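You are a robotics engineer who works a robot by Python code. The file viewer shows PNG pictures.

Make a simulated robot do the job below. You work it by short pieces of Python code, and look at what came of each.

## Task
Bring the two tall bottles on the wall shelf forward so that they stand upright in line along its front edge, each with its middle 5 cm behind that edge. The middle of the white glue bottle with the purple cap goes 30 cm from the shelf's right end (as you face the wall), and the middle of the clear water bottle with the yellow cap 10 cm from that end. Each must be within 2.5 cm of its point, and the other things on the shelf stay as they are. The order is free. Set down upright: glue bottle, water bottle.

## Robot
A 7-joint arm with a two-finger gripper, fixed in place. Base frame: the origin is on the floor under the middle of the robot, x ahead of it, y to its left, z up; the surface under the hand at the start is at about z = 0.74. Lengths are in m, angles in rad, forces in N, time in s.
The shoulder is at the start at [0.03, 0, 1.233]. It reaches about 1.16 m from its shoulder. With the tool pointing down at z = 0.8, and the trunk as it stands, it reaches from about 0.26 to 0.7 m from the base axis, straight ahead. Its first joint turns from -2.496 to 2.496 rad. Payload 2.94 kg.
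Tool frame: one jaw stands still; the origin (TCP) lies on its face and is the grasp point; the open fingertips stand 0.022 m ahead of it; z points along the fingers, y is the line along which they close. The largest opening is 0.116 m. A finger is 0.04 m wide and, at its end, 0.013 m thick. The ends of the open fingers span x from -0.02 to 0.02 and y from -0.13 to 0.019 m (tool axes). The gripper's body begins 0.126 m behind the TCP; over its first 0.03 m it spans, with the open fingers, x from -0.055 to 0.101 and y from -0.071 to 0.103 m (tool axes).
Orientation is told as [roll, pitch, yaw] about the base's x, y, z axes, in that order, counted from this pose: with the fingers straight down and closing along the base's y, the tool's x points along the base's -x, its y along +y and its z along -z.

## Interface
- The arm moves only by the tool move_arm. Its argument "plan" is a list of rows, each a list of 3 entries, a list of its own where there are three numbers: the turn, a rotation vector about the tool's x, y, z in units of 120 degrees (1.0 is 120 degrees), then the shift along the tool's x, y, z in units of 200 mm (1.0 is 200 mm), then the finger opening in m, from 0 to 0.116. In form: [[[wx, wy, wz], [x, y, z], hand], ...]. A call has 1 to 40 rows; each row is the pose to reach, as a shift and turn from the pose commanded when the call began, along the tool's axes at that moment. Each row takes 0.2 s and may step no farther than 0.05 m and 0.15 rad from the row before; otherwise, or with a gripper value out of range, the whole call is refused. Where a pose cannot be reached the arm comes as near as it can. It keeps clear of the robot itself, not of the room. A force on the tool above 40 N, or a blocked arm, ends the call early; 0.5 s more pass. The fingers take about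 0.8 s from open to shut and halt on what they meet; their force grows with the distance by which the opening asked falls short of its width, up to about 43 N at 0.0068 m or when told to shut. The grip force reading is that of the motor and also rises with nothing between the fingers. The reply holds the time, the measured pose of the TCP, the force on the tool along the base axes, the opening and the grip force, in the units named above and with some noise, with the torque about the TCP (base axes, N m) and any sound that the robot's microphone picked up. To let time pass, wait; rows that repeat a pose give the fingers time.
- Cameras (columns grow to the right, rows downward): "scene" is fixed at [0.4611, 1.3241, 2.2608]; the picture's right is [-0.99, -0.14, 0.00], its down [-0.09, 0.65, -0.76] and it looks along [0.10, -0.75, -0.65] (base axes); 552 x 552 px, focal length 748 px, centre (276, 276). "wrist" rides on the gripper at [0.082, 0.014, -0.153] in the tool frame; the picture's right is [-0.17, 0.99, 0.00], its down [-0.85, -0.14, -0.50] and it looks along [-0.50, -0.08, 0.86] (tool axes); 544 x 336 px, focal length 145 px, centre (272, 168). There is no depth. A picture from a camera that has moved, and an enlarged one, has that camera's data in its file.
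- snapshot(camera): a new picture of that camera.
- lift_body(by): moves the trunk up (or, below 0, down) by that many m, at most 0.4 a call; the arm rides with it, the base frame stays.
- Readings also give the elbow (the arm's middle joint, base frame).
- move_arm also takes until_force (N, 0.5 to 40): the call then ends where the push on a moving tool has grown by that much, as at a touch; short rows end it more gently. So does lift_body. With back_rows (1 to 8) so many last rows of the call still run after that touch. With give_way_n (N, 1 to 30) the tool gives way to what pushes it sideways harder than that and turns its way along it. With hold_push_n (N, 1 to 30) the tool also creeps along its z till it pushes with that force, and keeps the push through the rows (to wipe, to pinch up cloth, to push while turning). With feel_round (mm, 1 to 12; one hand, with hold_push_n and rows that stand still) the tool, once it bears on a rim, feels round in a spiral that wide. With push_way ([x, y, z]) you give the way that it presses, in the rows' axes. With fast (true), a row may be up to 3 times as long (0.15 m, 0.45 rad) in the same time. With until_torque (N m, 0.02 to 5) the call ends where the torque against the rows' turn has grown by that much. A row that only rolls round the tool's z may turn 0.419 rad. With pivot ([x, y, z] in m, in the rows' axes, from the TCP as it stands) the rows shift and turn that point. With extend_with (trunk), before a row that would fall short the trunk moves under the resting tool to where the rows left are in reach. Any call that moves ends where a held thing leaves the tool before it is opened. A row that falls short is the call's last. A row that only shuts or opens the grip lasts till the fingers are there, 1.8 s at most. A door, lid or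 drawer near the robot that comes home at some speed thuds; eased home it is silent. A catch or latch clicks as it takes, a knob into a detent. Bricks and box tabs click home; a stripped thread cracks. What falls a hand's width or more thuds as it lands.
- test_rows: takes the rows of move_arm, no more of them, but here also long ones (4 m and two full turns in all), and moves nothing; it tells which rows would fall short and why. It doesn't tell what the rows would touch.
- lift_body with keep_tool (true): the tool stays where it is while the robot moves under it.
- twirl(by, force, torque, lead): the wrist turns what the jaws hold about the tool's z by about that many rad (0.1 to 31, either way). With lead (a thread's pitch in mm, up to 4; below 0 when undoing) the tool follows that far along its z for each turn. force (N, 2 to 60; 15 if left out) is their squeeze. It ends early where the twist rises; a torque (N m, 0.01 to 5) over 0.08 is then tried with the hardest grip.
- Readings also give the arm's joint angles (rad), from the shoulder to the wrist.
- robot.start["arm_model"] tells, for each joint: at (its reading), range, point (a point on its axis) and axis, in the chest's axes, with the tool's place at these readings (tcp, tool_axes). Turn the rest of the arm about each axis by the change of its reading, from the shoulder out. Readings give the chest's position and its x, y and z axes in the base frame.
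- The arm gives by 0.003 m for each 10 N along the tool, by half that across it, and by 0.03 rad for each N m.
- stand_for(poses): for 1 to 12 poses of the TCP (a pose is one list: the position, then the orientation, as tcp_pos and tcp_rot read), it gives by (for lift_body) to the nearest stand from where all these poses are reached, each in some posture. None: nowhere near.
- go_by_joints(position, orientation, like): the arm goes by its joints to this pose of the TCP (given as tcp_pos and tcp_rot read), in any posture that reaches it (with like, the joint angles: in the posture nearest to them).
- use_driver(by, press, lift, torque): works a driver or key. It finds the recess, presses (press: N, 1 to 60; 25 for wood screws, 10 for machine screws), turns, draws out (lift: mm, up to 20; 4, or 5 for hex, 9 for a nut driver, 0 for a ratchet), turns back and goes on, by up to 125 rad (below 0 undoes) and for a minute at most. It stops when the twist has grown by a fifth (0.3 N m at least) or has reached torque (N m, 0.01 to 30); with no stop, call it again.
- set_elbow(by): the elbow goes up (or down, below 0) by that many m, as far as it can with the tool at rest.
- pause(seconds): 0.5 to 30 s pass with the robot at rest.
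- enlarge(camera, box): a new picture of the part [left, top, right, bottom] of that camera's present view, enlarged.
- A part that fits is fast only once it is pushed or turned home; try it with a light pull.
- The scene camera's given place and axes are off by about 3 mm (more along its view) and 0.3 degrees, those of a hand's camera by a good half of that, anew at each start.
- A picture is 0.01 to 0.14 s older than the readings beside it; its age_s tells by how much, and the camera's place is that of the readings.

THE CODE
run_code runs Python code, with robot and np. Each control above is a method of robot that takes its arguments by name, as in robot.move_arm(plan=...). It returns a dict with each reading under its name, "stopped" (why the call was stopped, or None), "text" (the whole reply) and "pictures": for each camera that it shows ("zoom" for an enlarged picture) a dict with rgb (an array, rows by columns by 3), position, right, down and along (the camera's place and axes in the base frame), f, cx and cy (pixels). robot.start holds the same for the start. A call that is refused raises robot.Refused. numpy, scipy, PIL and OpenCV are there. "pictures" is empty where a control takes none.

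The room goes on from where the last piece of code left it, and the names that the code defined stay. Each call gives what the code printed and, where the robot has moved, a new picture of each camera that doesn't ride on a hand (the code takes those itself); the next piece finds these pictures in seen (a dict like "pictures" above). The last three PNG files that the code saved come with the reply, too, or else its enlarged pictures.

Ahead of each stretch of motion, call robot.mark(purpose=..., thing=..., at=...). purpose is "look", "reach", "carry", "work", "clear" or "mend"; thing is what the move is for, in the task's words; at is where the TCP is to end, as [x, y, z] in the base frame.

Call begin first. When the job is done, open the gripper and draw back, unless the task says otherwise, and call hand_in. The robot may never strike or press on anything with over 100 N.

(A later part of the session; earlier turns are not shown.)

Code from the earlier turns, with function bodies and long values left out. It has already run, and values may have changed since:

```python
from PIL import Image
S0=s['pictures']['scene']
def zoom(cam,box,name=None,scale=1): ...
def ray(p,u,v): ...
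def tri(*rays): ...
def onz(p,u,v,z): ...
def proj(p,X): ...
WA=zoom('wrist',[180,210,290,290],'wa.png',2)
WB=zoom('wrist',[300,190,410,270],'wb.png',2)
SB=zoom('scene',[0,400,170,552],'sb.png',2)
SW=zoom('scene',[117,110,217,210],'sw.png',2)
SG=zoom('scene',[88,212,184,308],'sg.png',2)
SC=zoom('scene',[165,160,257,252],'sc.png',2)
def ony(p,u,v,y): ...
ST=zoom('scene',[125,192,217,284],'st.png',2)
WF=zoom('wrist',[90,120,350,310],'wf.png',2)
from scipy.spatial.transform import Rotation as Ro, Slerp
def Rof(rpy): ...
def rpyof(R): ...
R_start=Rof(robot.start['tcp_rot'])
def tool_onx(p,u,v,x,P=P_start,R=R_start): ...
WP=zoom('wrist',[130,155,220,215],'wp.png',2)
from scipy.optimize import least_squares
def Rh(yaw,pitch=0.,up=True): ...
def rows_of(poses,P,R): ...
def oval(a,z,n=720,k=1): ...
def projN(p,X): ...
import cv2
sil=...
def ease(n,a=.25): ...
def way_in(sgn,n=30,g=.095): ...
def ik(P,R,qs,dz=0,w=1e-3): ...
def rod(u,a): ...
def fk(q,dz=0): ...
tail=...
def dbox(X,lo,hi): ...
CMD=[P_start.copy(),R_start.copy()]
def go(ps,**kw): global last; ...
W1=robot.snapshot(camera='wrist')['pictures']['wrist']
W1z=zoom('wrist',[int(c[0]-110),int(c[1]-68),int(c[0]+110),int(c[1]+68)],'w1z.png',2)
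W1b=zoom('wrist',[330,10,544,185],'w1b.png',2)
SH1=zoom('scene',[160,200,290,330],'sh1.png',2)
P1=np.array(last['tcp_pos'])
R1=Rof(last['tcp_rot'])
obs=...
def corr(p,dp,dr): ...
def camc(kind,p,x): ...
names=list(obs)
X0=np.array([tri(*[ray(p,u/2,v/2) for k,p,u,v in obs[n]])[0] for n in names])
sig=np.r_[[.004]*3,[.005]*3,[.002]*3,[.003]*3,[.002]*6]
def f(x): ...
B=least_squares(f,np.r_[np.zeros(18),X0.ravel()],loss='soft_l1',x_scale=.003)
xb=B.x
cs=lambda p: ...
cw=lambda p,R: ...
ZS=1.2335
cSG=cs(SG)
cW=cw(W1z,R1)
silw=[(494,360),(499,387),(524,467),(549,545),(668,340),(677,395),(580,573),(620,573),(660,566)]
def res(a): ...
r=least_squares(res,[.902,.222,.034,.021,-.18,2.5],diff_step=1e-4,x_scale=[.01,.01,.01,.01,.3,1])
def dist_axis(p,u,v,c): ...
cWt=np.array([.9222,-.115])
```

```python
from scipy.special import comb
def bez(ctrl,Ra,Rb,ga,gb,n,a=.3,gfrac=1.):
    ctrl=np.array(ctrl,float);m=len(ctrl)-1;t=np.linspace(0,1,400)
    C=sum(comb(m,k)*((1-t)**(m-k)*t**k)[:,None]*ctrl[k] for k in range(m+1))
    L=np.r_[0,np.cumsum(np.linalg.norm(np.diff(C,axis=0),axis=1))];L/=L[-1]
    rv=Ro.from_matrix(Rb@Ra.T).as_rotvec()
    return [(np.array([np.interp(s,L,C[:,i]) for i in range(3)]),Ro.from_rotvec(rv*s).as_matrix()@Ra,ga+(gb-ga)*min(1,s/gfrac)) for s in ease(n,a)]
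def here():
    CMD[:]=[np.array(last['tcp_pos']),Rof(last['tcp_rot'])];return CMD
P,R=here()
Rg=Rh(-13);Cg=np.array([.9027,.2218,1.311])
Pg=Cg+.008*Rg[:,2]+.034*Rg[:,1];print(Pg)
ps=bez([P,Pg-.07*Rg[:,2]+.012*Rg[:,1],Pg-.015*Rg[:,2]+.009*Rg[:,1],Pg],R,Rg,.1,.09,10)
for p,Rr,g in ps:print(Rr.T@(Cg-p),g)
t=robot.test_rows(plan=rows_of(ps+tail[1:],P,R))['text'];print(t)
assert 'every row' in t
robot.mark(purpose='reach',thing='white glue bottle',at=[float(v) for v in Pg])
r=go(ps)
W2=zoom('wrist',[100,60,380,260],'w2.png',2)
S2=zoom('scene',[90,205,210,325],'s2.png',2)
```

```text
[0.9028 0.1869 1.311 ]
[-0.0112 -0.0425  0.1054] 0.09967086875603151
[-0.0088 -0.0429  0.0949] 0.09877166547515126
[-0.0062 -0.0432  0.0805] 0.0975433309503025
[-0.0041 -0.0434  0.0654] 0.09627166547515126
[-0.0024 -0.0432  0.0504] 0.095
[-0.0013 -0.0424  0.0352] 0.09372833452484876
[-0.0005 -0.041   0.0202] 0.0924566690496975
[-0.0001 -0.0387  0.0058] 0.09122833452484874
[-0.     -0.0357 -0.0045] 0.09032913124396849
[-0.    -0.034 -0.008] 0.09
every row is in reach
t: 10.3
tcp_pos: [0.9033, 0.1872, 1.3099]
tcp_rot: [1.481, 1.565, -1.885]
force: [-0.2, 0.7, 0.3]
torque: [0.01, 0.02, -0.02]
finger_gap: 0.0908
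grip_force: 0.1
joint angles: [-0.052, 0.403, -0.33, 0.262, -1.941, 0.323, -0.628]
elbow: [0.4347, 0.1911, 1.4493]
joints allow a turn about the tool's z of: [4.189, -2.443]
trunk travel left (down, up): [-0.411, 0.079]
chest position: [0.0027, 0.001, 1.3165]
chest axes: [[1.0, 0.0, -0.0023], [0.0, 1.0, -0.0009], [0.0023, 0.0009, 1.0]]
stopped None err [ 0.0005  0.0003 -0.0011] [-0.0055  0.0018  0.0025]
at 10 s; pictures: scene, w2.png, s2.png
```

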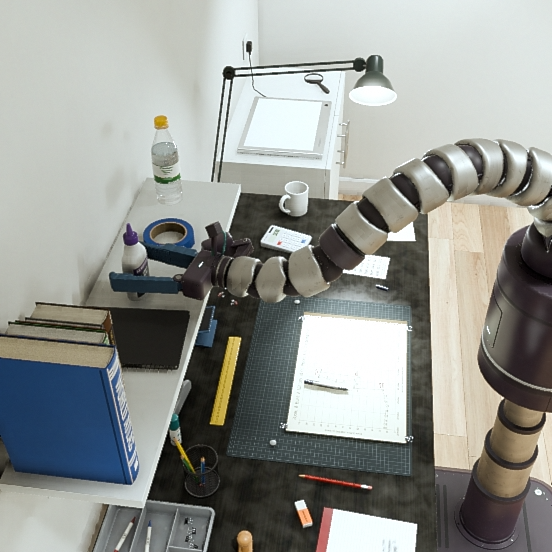

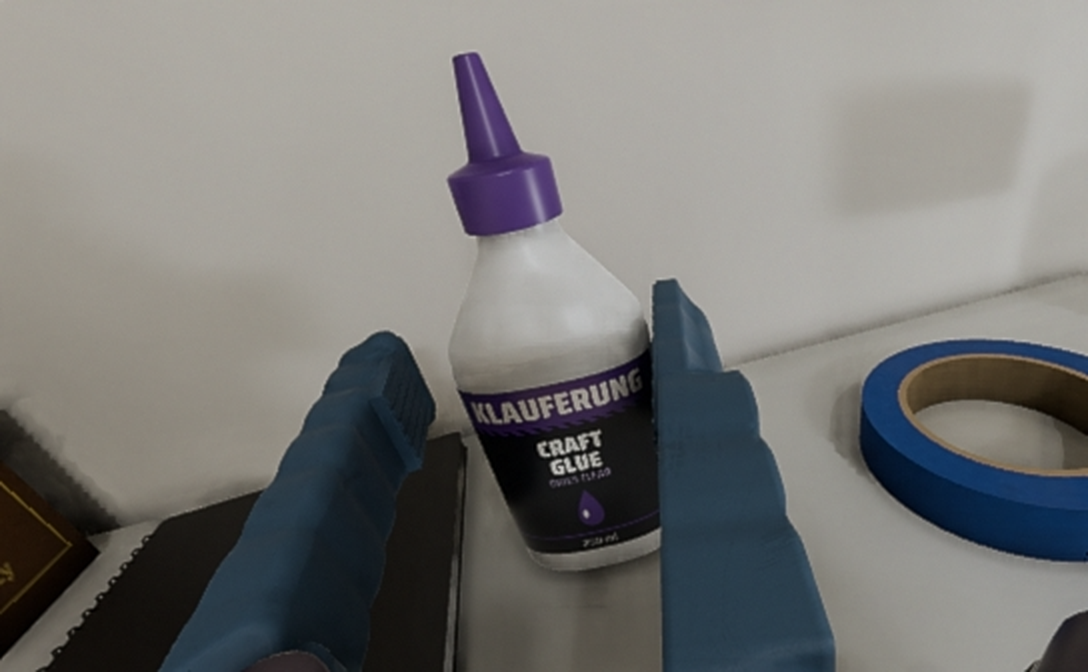

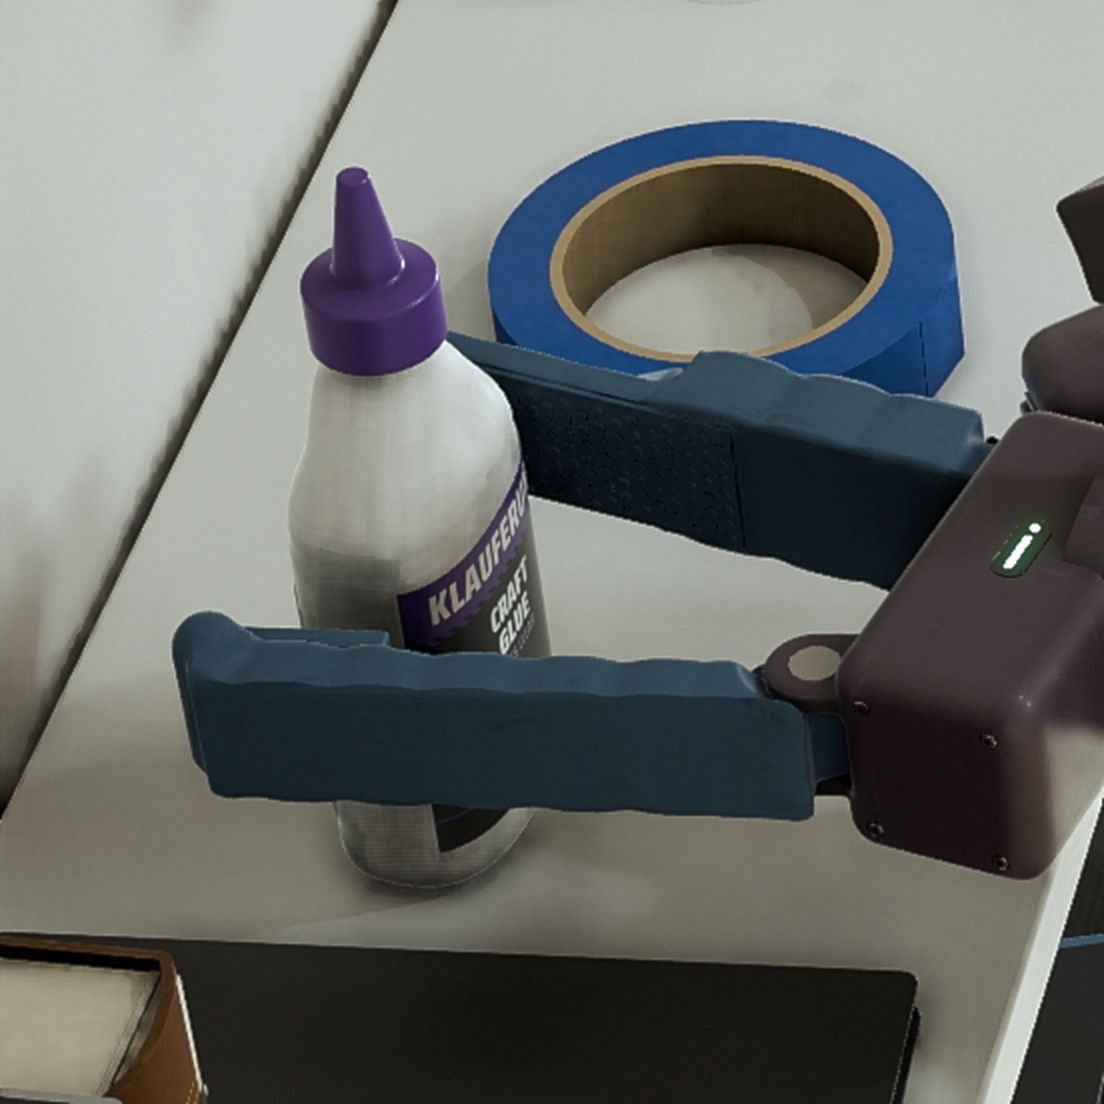

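```python
r=go([(Pg,Rg,g) for g in(.075,.063,.063)])
W3=zoom('wrist',[100,60,380,260],'w3.png',2)
S3=zoom('scene',[90,205,210,325],'s3.png',2)
```

```text
t: 11.5
tcp_pos: [0.9035, 0.1869, 1.31]
tcp_rot: [1.407, 1.562, -1.959]
force: [-0.9, -0.2, -0.3]
mean force: [-0.19, -0.05, 0.18]
torque: [0.0, -0.03, -0.01]
finger_gap: 0.0649
grip_force: 8.5
joint angles: [-0.051, 0.401, -0.33, 0.262, -1.943, 0.323, -0.63]
elbow: [0.4336, 0.1901, 1.4524]
joints allow a turn about the tool's z of: [4.189, -2.443]
trunk travel left (down, up): [-0.411, 0.079]
chest position: [0.0026, 0.001, 1.3165]
chest axes: [[1.0, 0.0, -0.0023], [0.0, 1.0, -0.0009], [0.0023, 0.0009, 1.0]]
stopped None err [ 0.0007  0.     -0.001 ] [-0.0081  0.0033  0.0025]
at 12 s; pictures: scene, w3.png, s3.png
```

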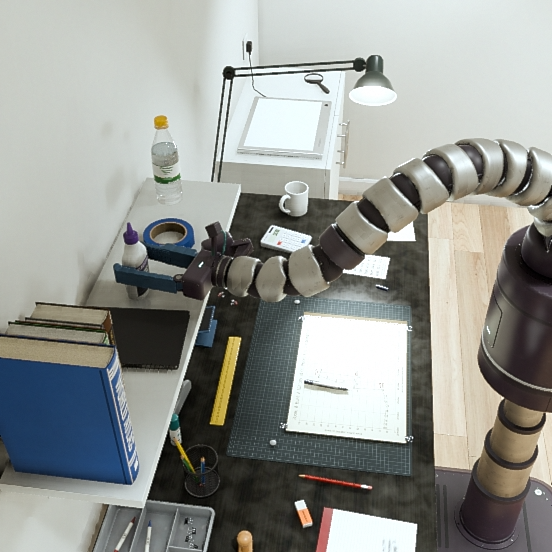

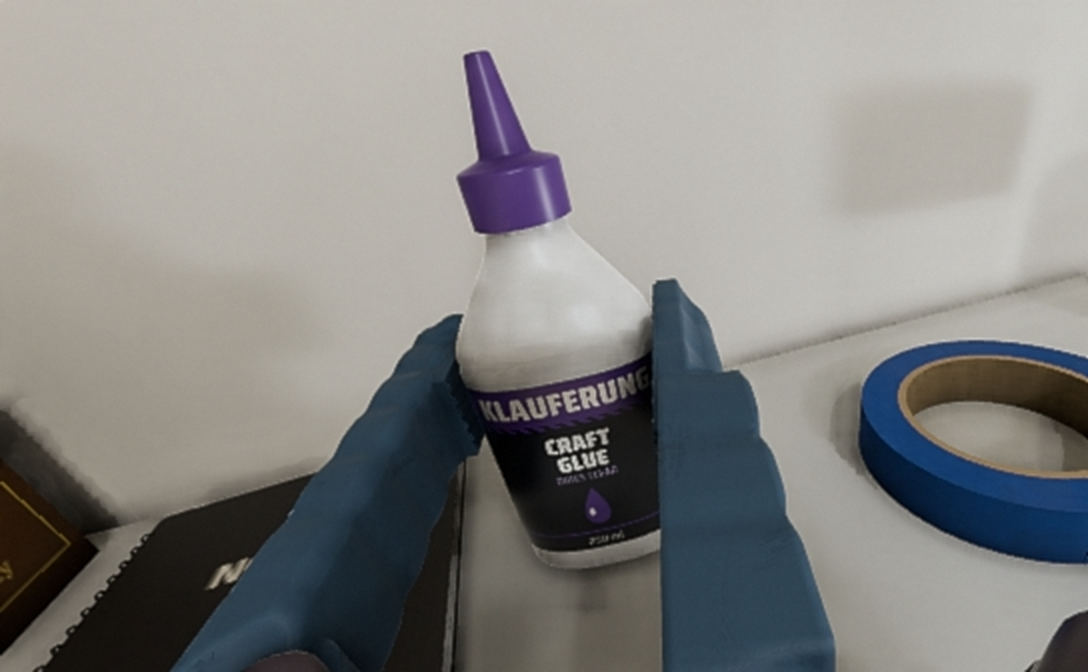

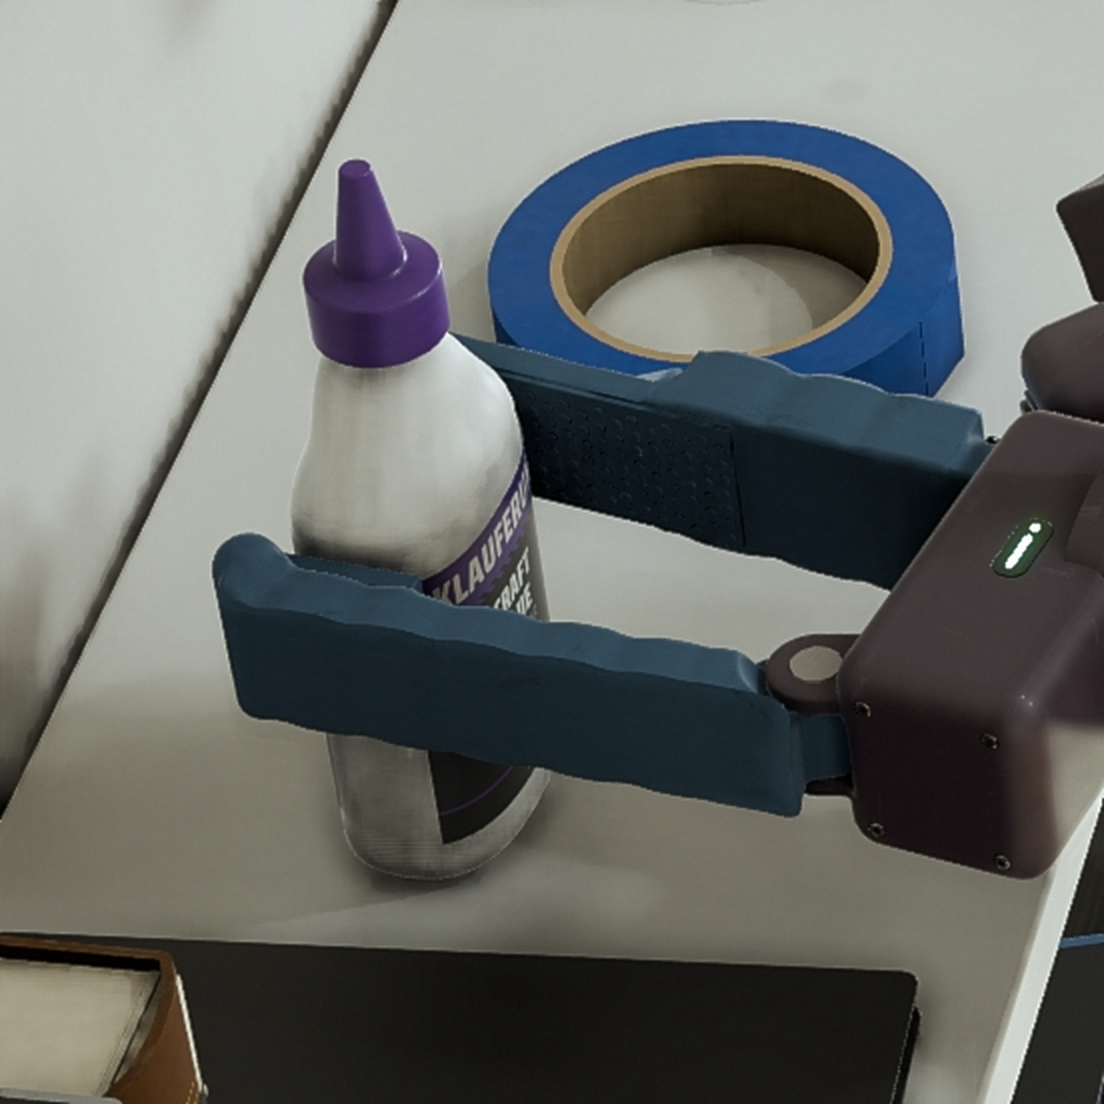

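```python
G=.0595
off=np.array([0,-.0315,-.008])
Rp=Rh(-16);Cp=np.array([.8125,.109,1.311]);Pp=Cp-Rp@off
up=np.array([0,0,1.])
ps=[(Pg,Rg,G)]+bez([Pg,Pg+.04*up,Pg+[-.085,-.01,.02],Pp+.04*up+[-.002,.005,0],Pp+.005*up],Rg,Rp,G,G,14)
for p,Rr,g in ps:
    c=p+Rr@off;print(c,round(np.linalg.norm(c[:2]-[.883,.0475])-.0555,4))
robot.mark(purpose='carry',thing='white glue bottle',at=[float(v) for v in Pp])
r=go(ps)
W4=zoom('wrist',[100,60,380,260],'w4.png',2)
S4=zoom('scene',[125,170,245,290],'s4.png',2)
```

```text
[0.9021 0.2194 1.311 ] 0.1174
[0.902  0.2193 1.3139] 0.1174
[0.8992 0.2188 1.3218] 0.1166
[0.89   0.2162 1.3299] 0.1133
[0.8768 0.2104 1.3348] 0.1075
[0.8636 0.2022 1.3372] 0.1004
[0.8514 0.1922 1.3384] 0.0926
[0.8407 0.1807 1.3388] 0.0843
[0.8314 0.1679 1.3386] 0.0755
[0.8237 0.1541 1.3378] 0.0665
[0.8178 0.1395 1.3359] 0.0573
[0.8139 0.1252 1.3321] 0.0485
[0.8123 0.1143 1.3258] 0.0418
[0.8123 0.1097 1.3189] 0.0386
[0.8125 0.109  1.316 ] 0.0381
t: 15.1
tcp_pos: [0.8114, 0.0764, 1.3167]
tcp_rot: [1.211, 1.563, -2.208]
force: [0.2, -0.1, -2.3]
torque: [-0.08, 0.04, -0.02]
finger_gap: 0.0646
grip_force: 25.1
joint angles: [0.026, 0.288, -0.504, 0.421, -1.89, 0.307, -0.079]
elbow: [0.361, 0.1904, 1.4826]
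joints allow a turn about the tool's z of: [3.142, -2.793]
trunk travel left (down, up): [-0.411, 0.079]
chest position: [0.0025, 0.0008, 1.3165]
chest axes: [[1.0, 0.0, -0.0022], [0.0, 1.0, -0.0008], [0.0022, 0.0008, 1.0]]
stopped None err [-0.0001 -0.0001  0.0007] [-0.0063  0.0046  0.0018]
at 15 s; pictures: scene, w4.png, s4.png
```

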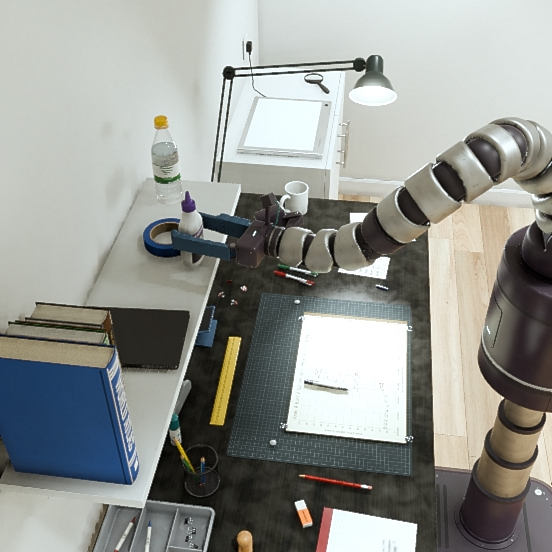

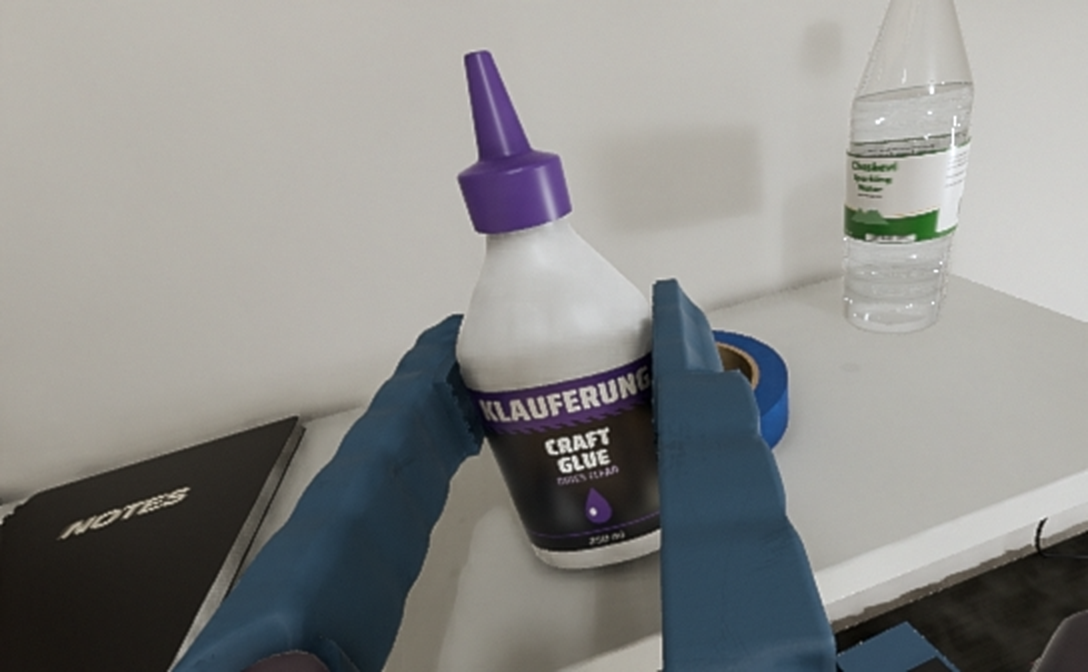

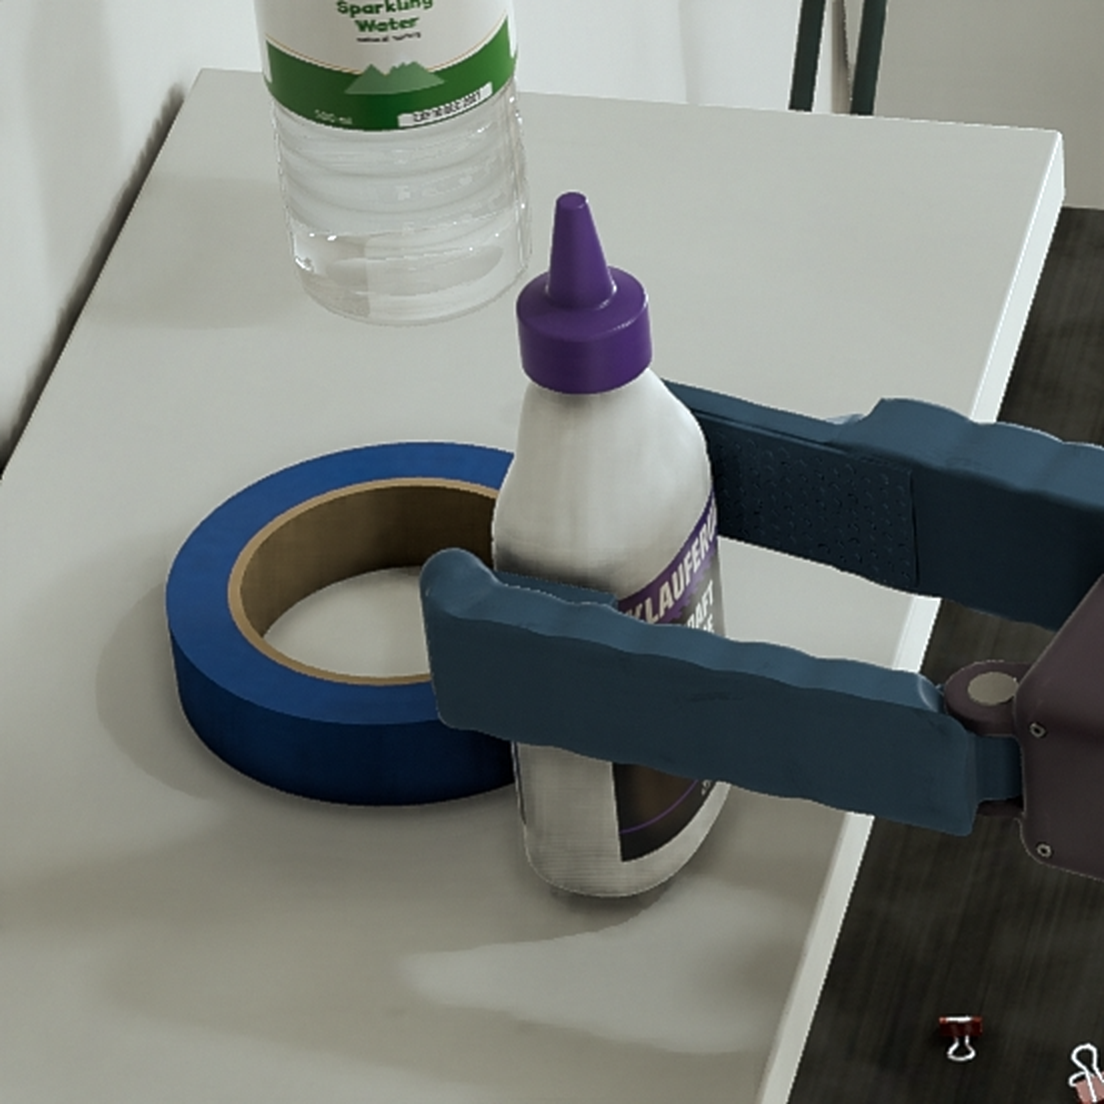

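```python
r=go([(Pp+h*up,Rp,G) for h in(.002,0,-.0015,-.0028,-.004)],until_force=2.5)
print(robot.snapshot(camera='wrist')['text'])
```

```text
t: 16.7
tcp_pos: [0.812, 0.0755, 1.309]
tcp_rot: [1.219, 1.562, -2.199]
force: [-0.1, -0.2, -0.6]
torque: [-0.03, -0.03, -0.01]
finger_gap: 0.0646
grip_force: 25.7
joint angles: [0.01, 0.297, -0.483, 0.422, -1.918, 0.318, -0.075]
elbow: [0.3657, 0.1914, 1.4798]
joints allow a turn about the tool's z of: [3.142, -2.793]
trunk travel left (down, up): [-0.412, 0.078]
chest position: [0.0023, 0.0008, 1.3169]
chest axes: [[1.0, 0.0, -0.0021], [0.0, 1.0, -0.0008], [0.0021, 0.0008, 1.0]]
stopped in row 5: the force on the tool changed by as much as was asked; the commanded pose now lies on the row's line, as far along as the tool got
stopped stopped in row 5: the force on the tool changed by as much as was asked; the commanded pose now lies on the row's line, as far along as the tool got err [ 0.0005 -0.001   0.002 ] [-0.0071  0.0052  0.0028]
taken
at 17 s; pictures: scene
```

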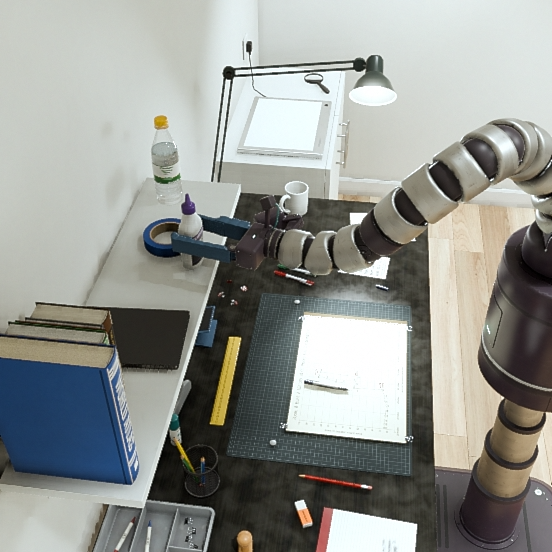

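```python
CMD[:]=[Pp-.002*up,Rp]
P,R=CMD
Pc=P-.09*R[:,2]+.022*R[:,1]+.006*up
ps=[(P,R,.075),(P+.002*R[:,1],R,.09)]+bez([P+.002*R[:,1],P+.009*R[:,1]-.004*R[:,2],P+.006*R[:,1]-.075*R[:,2],Pc],R,R,.09,.09,7)
print(Pc)
robot.mark(purpose='clear',thing='white glue bottle',at=[float(v) for v in Pc])
r=go(ps)
W5=zoom('wrist',[160,20,480,218],'w5.png',2)
S5=zoom('scene',[125,170,245,290],'s5.png',2)
W5f=robot.snapshot(camera='wrist')['pictures']['wrist']
Image.fromarray(W5f['rgb']).resize((1632,1008),Image.LANCZOS).save('w5f.png')
```

```text
[0.7189 0.0802 1.315 ]
t: 19.2
tcp_pos: [0.7175, 0.0804, 1.3153]
tcp_rot: [1.393, 1.566, -2.028]
force: [-0.5, -0.5, -0.3]
torque: [0.03, -0.01, 0.0]
finger_gap: 0.0905
grip_force: 0.1
joint angles: [-0.288, 0.258, -0.483, 0.543, -1.88, 0.326, 0.234]
elbow: [0.2923, 0.2438, 1.4833]
joints allow a turn about the tool's z of: [3.491, -3.142]
trunk travel left (down, up): [-0.412, 0.078]
chest position: [0.0028, -0.0002, 1.3174]
chest axes: [[1.0, -0.0001, -0.0017], [0.0001, 1.0, -0.001], [0.0017, 0.001, 1.0]]
stopped None err [-0.0014  0.0002  0.0003] [-0.0043  0.0021 -0.0002]
at 19 s; pictures: scene, w5.png, s5.png, w5f.png
```

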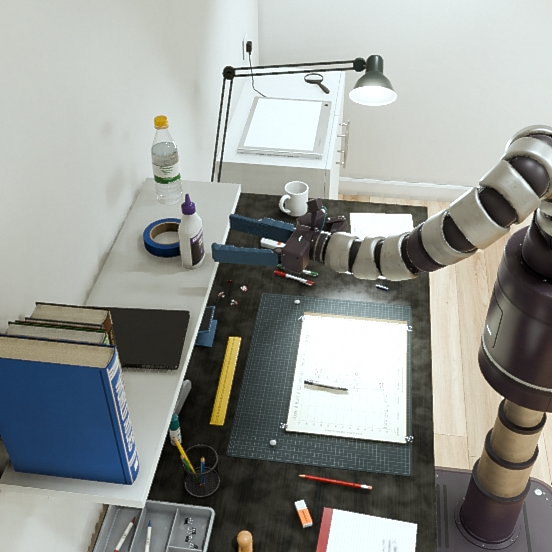

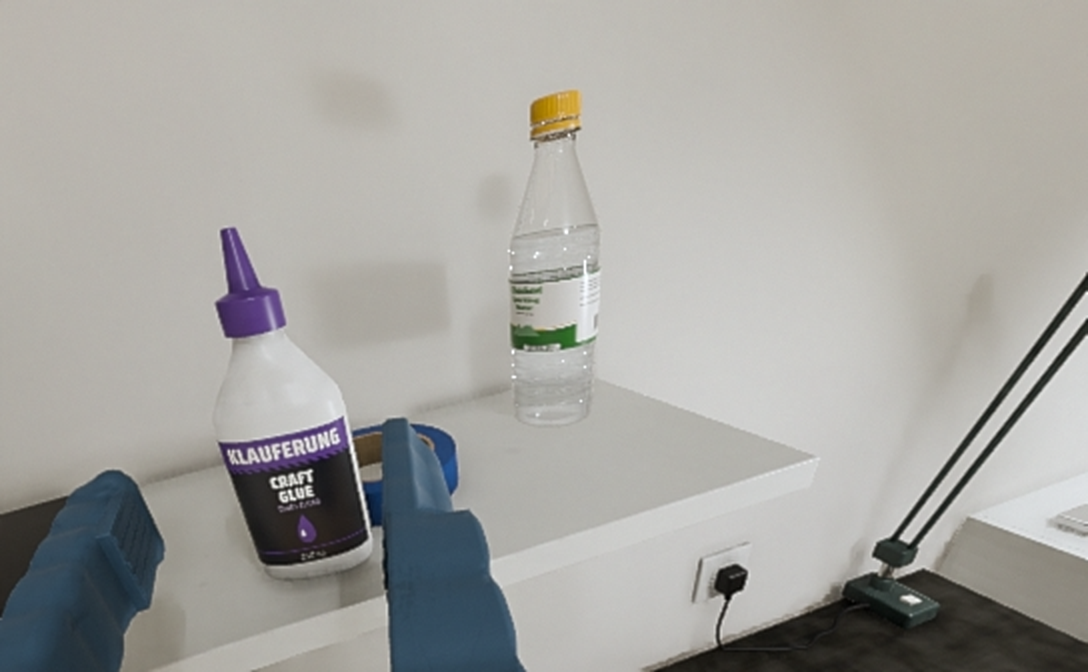

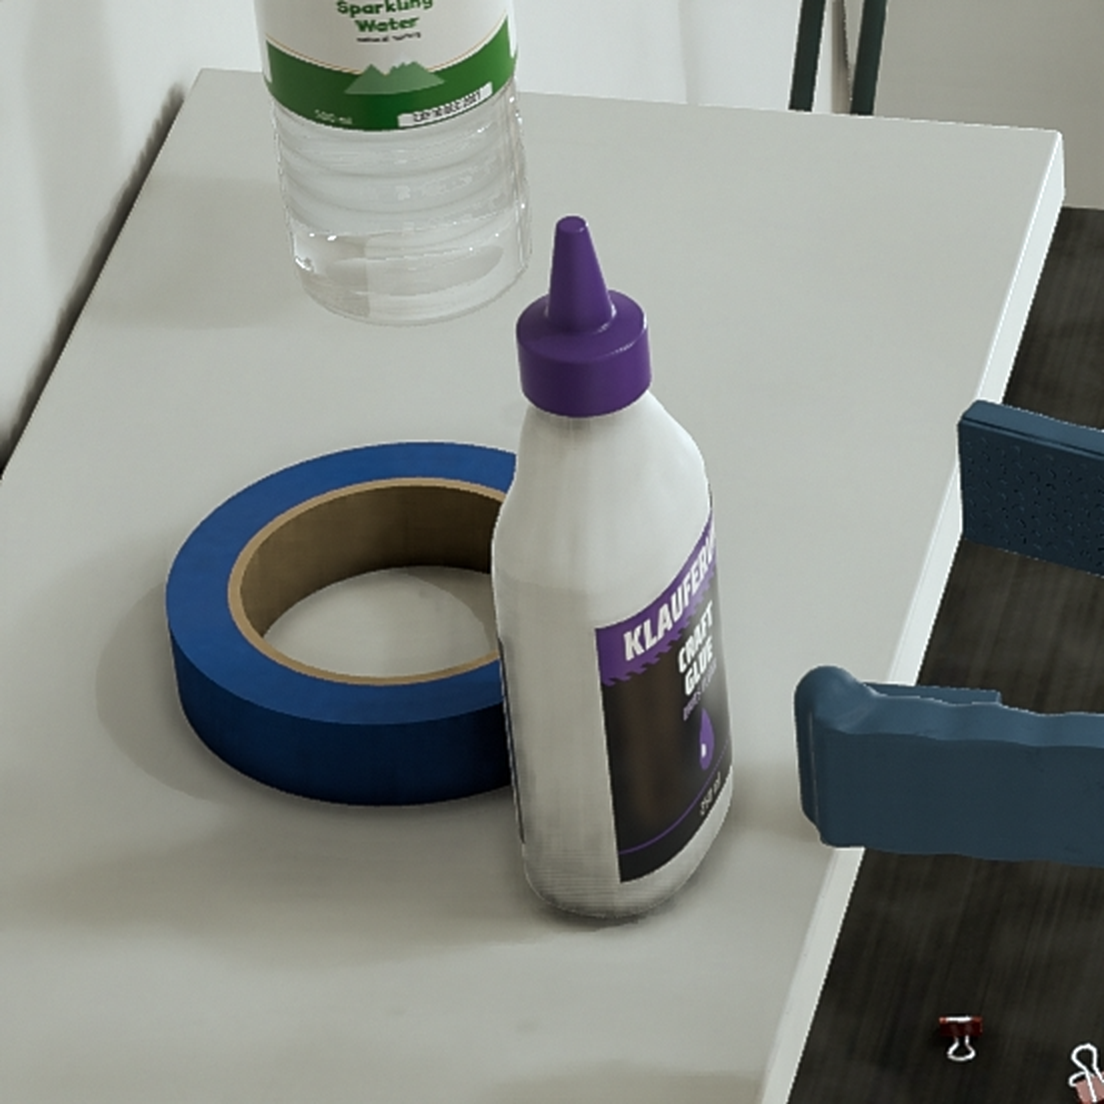

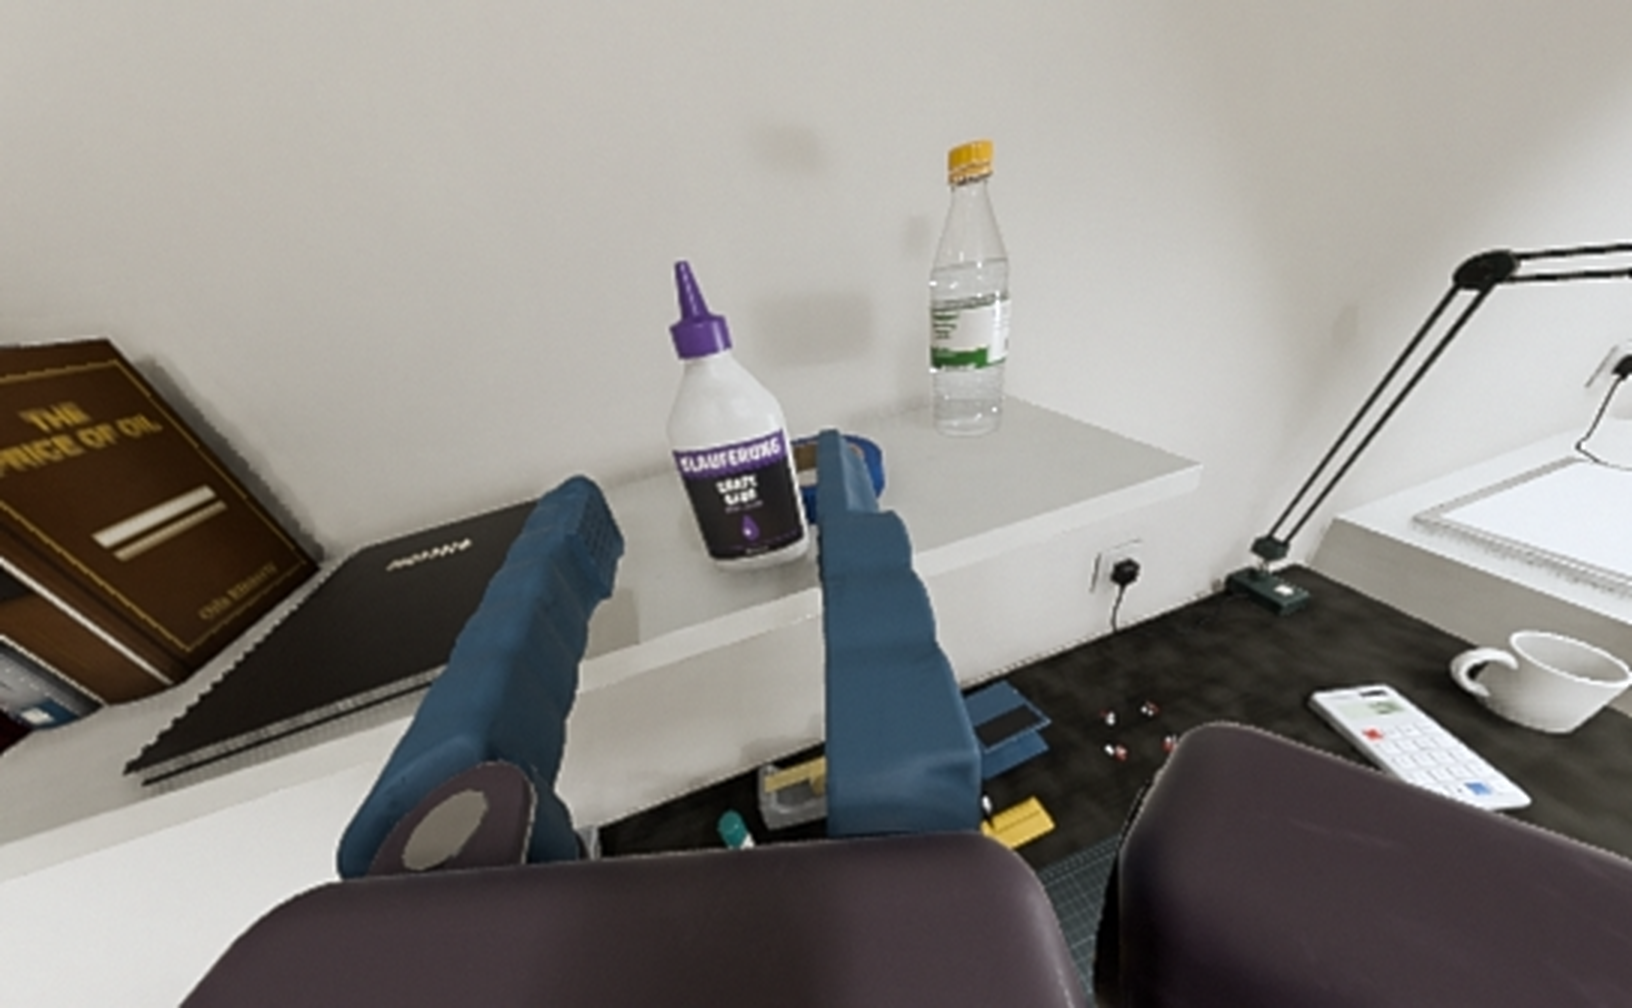

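```python
c5=cw(W5,Rp)
print('glue tip',tri(ray(cs(S5),571/2,224/2),ray(c5,228/2,229/2)))
print('corner',tri(ray(cs(S5),1060/2,130/2),ray(c5,821/2,457/2)))
print('water',[dist_axis(c5,u,v,cWt) for u,v in[(509,282),(511,345),(601,270),(598,338)]],[dist_axis(cw(W4,Rp),u,v,cWt) for u,v in[(847,155),(844,232),(971,140),(958,225)]])
print('cap',tri(ray(cs(SW),483/2,90/2),ray(c5,555/2,97/2)))
Rw=Rh(-16);Cw=np.array([.9222,-.115,1.324])
Pw=Cw+.008*Rw[:,2]+.0318*Rw[:,1];print(Pw)
P,R=CMD
psw=bez([P,P+[-.005,-.13,.006],Pw-.20*Rw[:,2]+.035*Rw[:,1],Pw-.08*Rw[:,2]+.008*Rw[:,1],Pw-.012*Rw[:,2]+.011*Rw[:,1],Pw],R,Rw,.09,.09,19,a=.25)
fing=np.array([[0,y,z] for y,z in[(0,.022),(.019,.022),(-.09,.012),(-.108,.008),(-.1,-.06),(-.08,-.126)]])
for p,Rr,g in psw:print(p,Rr.T@(Cw-p),round(dbox(p+fing@Rr.T,[.787,.074,1.2],[.838,.144,1.42]),3))
offw=np.array([0,-.0305,-.008]);Pq=np.array([.8140,-.096,1.324])-Rw@offw
print(robot.test_rows(plan=rows_of(psw+[(Pw+.02*up,Rw,.06),(Pq+.02*up,Rw,.06),(Pq,Rw,.06),(Pq-.13*Rw[:,2]+.02*up,Rw,.09)],P,R))['text'])
```

```text
glue tip (array([0.8142, 0.1082, 1.4054]), [0.0005157249103543302, 0.0005157249103540044])
corner (array([ 0.7671, -0.2062,  1.2268]), [0.0005330727100304808, 0.0005330727100305254])
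water [np.float64(0.03080929507274459), np.float64(0.030671536464777764), np.float64(-0.03390160174631065), np.float64(-0.03452707758413068)] [np.float64(0.03215157592675882), np.float64(0.032159013142882095), np.float64(-0.03234703117118703), np.float64(-0.03246724267481605)]
cap (array([ 0.9227, -0.1161,  1.4466]), [0.0003938557082418822, 0.0003938557082413958])
[ 0.9211 -0.1478  1.324 ]
[0.7188 0.0764 1.3152] [0.0088 0.1279 0.2483] 0.035
[0.7184 0.0655 1.3157] [0.0083 0.1173 0.2456] 0.033
[0.7181 0.0486 1.3164] [0.0076 0.101  0.2413] 0.032
[0.7182 0.0276 1.3174] [0.0066 0.0809 0.2355] 0.031
[0.7194 0.0048 1.3184] [0.0056 0.0593 0.228 ] 0.03
[ 0.7224 -0.0179  1.3194] [0.0046 0.0383 0.2188] 0.027
[ 0.7279 -0.0401  1.3203] [0.0037 0.0184 0.2074] 0.025
[ 0.7368 -0.0612  1.3212] [0.0028 0.0006 0.1931] 0.036
[ 0.7493 -0.0804  1.322 ] [ 0.002  -0.0144  0.1757] 0.053
[ 0.7652 -0.0968  1.3226] [ 0.0014 -0.0258  0.1559] 0.069
[ 0.7838 -0.1103  1.3231] [ 0.0009 -0.0337  0.1343] 0.079
[ 0.804  -0.1211  1.3234] [ 0.0006 -0.0385  0.1119] 0.084
[ 0.8252 -0.1298  1.3237] [ 0.0003 -0.0409  0.0891] 0.091
[ 0.8471 -0.1368  1.3238] [ 0.0002 -0.0416  0.0662] 0.098
[ 0.8693 -0.1424  1.3239] [ 0.0001 -0.0409  0.0433] 0.104
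[ 0.8899 -0.1465  1.324 ] [ 0.     -0.0392  0.0224] 0.109
[ 0.9066 -0.1487  1.324 ] [ 0.     -0.0367  0.0057] 0.111
[ 0.9175 -0.1488  1.324 ] [ 0.     -0.0338 -0.0048] 0.111
[ 0.9211 -0.1478  1.324 ] [ 0.     -0.0318 -0.008 ] 0.11
every row is in reach
at 19 s; pictures: scene
```

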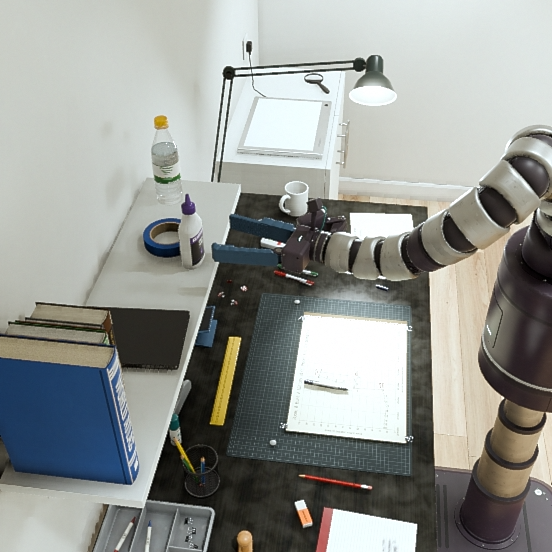

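```python
Cw=np.array([.9224,-.1157,1.324]);Pw=Cw+.008*Rw[:,2]+.032*Rw[:,1]
psw=bez([P,P+[-.005,-.13,.006],Pw-.20*Rw[:,2]+.035*Rw[:,1],Pw-.08*Rw[:,2]+.008*Rw[:,1],Pw-.012*Rw[:,2]+.011*Rw[:,1],Pw],R,Rw,.09,.09,19,a=.25)
robot.mark(purpose='reach',thing='clear water bottle',at=[float(v) for v in Pw])
r=go(psw)
W6=zoom('wrist',[60,0,480,260],'w6.png',2)
S6=zoom('scene',[115,100,245,230],'s6.png',2)
```

```text
t: 24.0
tcp_pos: [0.922, -0.1481, 1.3242]
tcp_rot: [2.089, 1.566, -1.333]
force: [0.1, 0.2, 0.1]
torque: [0.02, 0.01, -0.01]
finger_gap: 0.0905
grip_force: 0.1
joint angles: [0.562, 0.361, -0.417, 0.297, -2.464, 0.265, -0.124]
elbow: [0.4514, -0.0301, 1.4704]
joints allow a turn about the tool's z of: [3.491, -2.793]
trunk travel left (down, up): [-0.412, 0.078]
chest position: [0.0028, -0.0009, 1.3167]
chest axes: [[1.0, 0.0, -0.0024], [0.0, 1.0, 0.0003], [0.0024, -0.0003, 1.0]]
stopped None err [0.0007 0.0006 0.0002] [-0.0047 -0.0011 -0.0012]
at 24 s; pictures: scene, w6.png, s6.png
```

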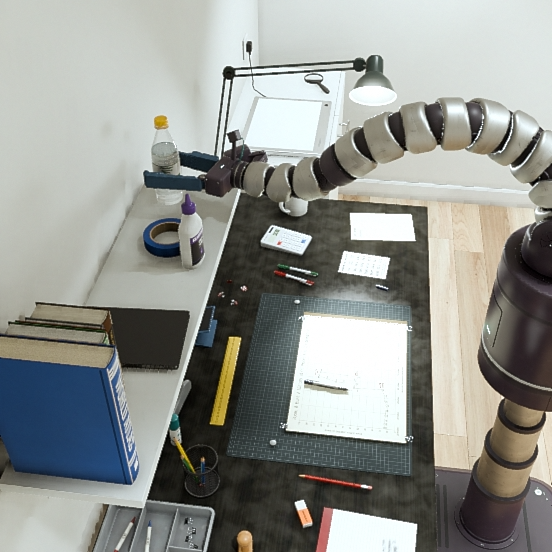

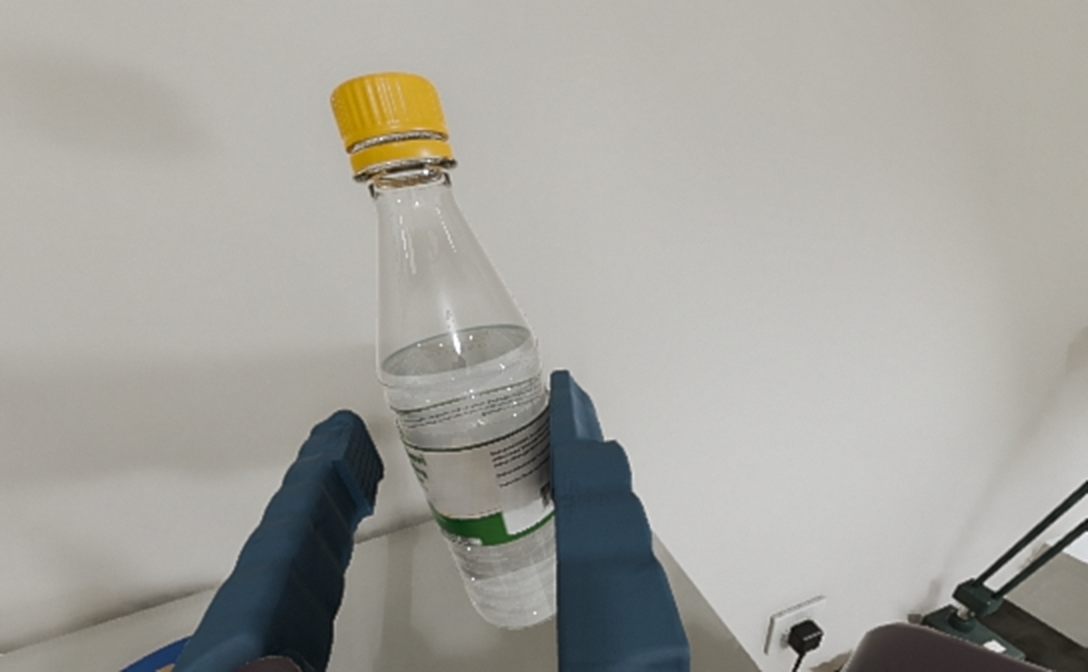

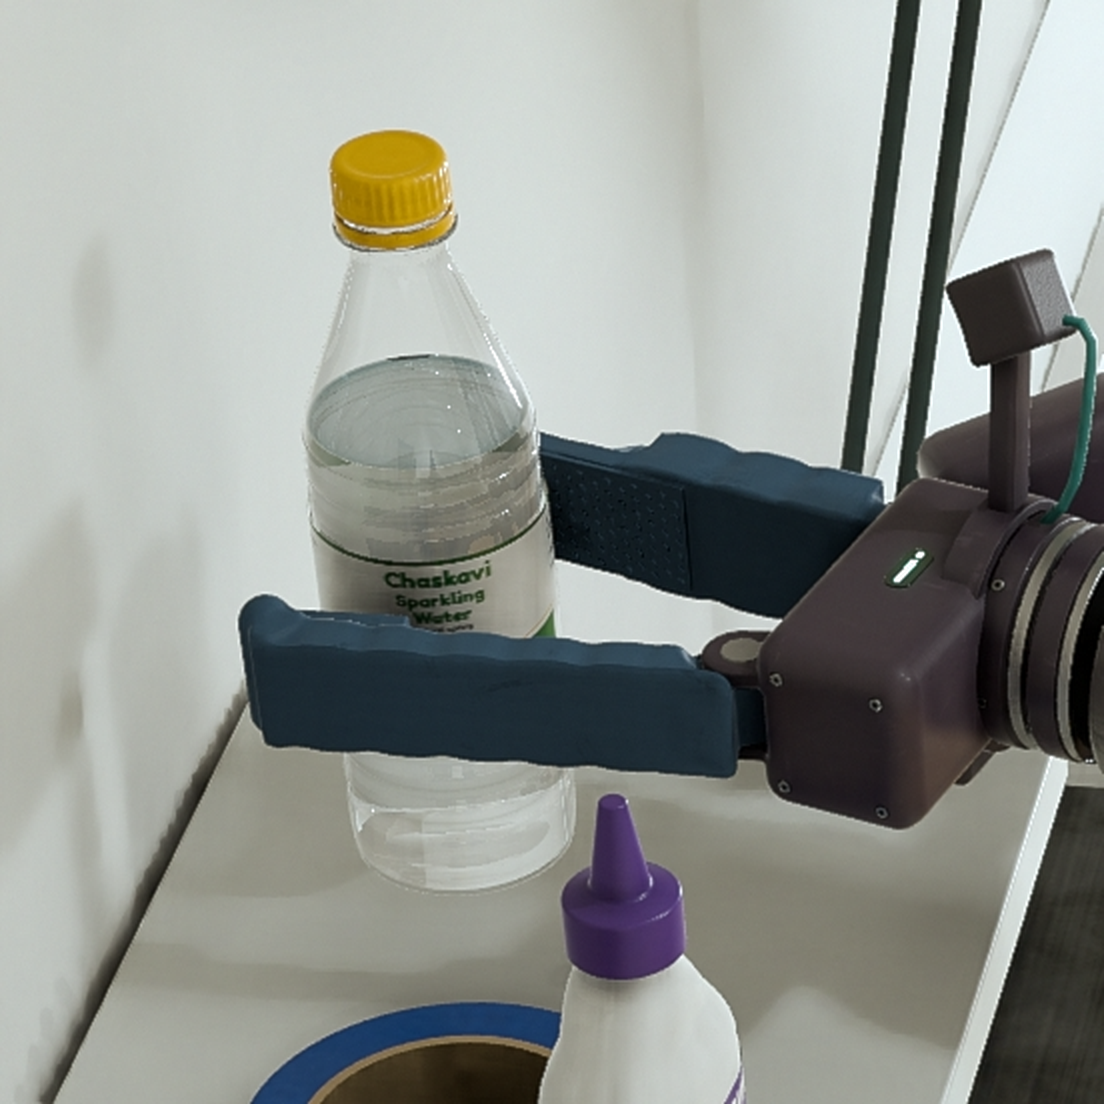

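```python
c6=cw(W6,Rw)
print('right end',onz(c6,660/2,541/2,ZS),onz(c6,760/2,668/2,ZS),onz(c5,821/2,457/2,ZS),onz(cs(S5),1060/2,130/2,ZS))
GW=.0575
r=go([(Pw,Rw,g) for g in(.073,.063,GW,GW)])
W7=zoom('wrist',[60,0,480,260],'w7.png',2)
S7=zoom('scene',[115,100,245,230],'s7.png',2)
```

```text
right end [ 0.9145 -0.1977  1.2335] [ 0.8365 -0.1986  1.2335] [ 0.7597 -0.195   1.2335] [ 0.7651 -0.1954  1.2335]
t: 26.1
tcp_pos: [0.9206, -0.1492, 1.3247]
tcp_rot: [1.664, 1.568, -1.761]
force: [0.1, 1.1, 0.3]
mean force: [-0.05, 0.32, -0.12]
torque: [0.08, 0.01, -0.04]
finger_gap: 0.0608
grip_force: 18.2
joint angles: [0.564, 0.36, -0.419, 0.298, -2.463, 0.264, -0.119]
elbow: [0.4518, -0.03, 1.4706]
joints allow a turn about the tool's z of: [3.491, -2.793]
trunk travel left (down, up): [-0.412, 0.078]
chest position: [0.0029, -0.0009, 1.3167]
chest axes: [[1.0, 0.0, -0.0024], [0.0, 1.0, 0.0003], [0.0024, -0.0003, 1.0]]
stopped None err [-0.0007 -0.0005  0.0007] [-0.0027  0.0005 -0.0042]
at 26 s; pictures: scene, w7.png, s7.png
```

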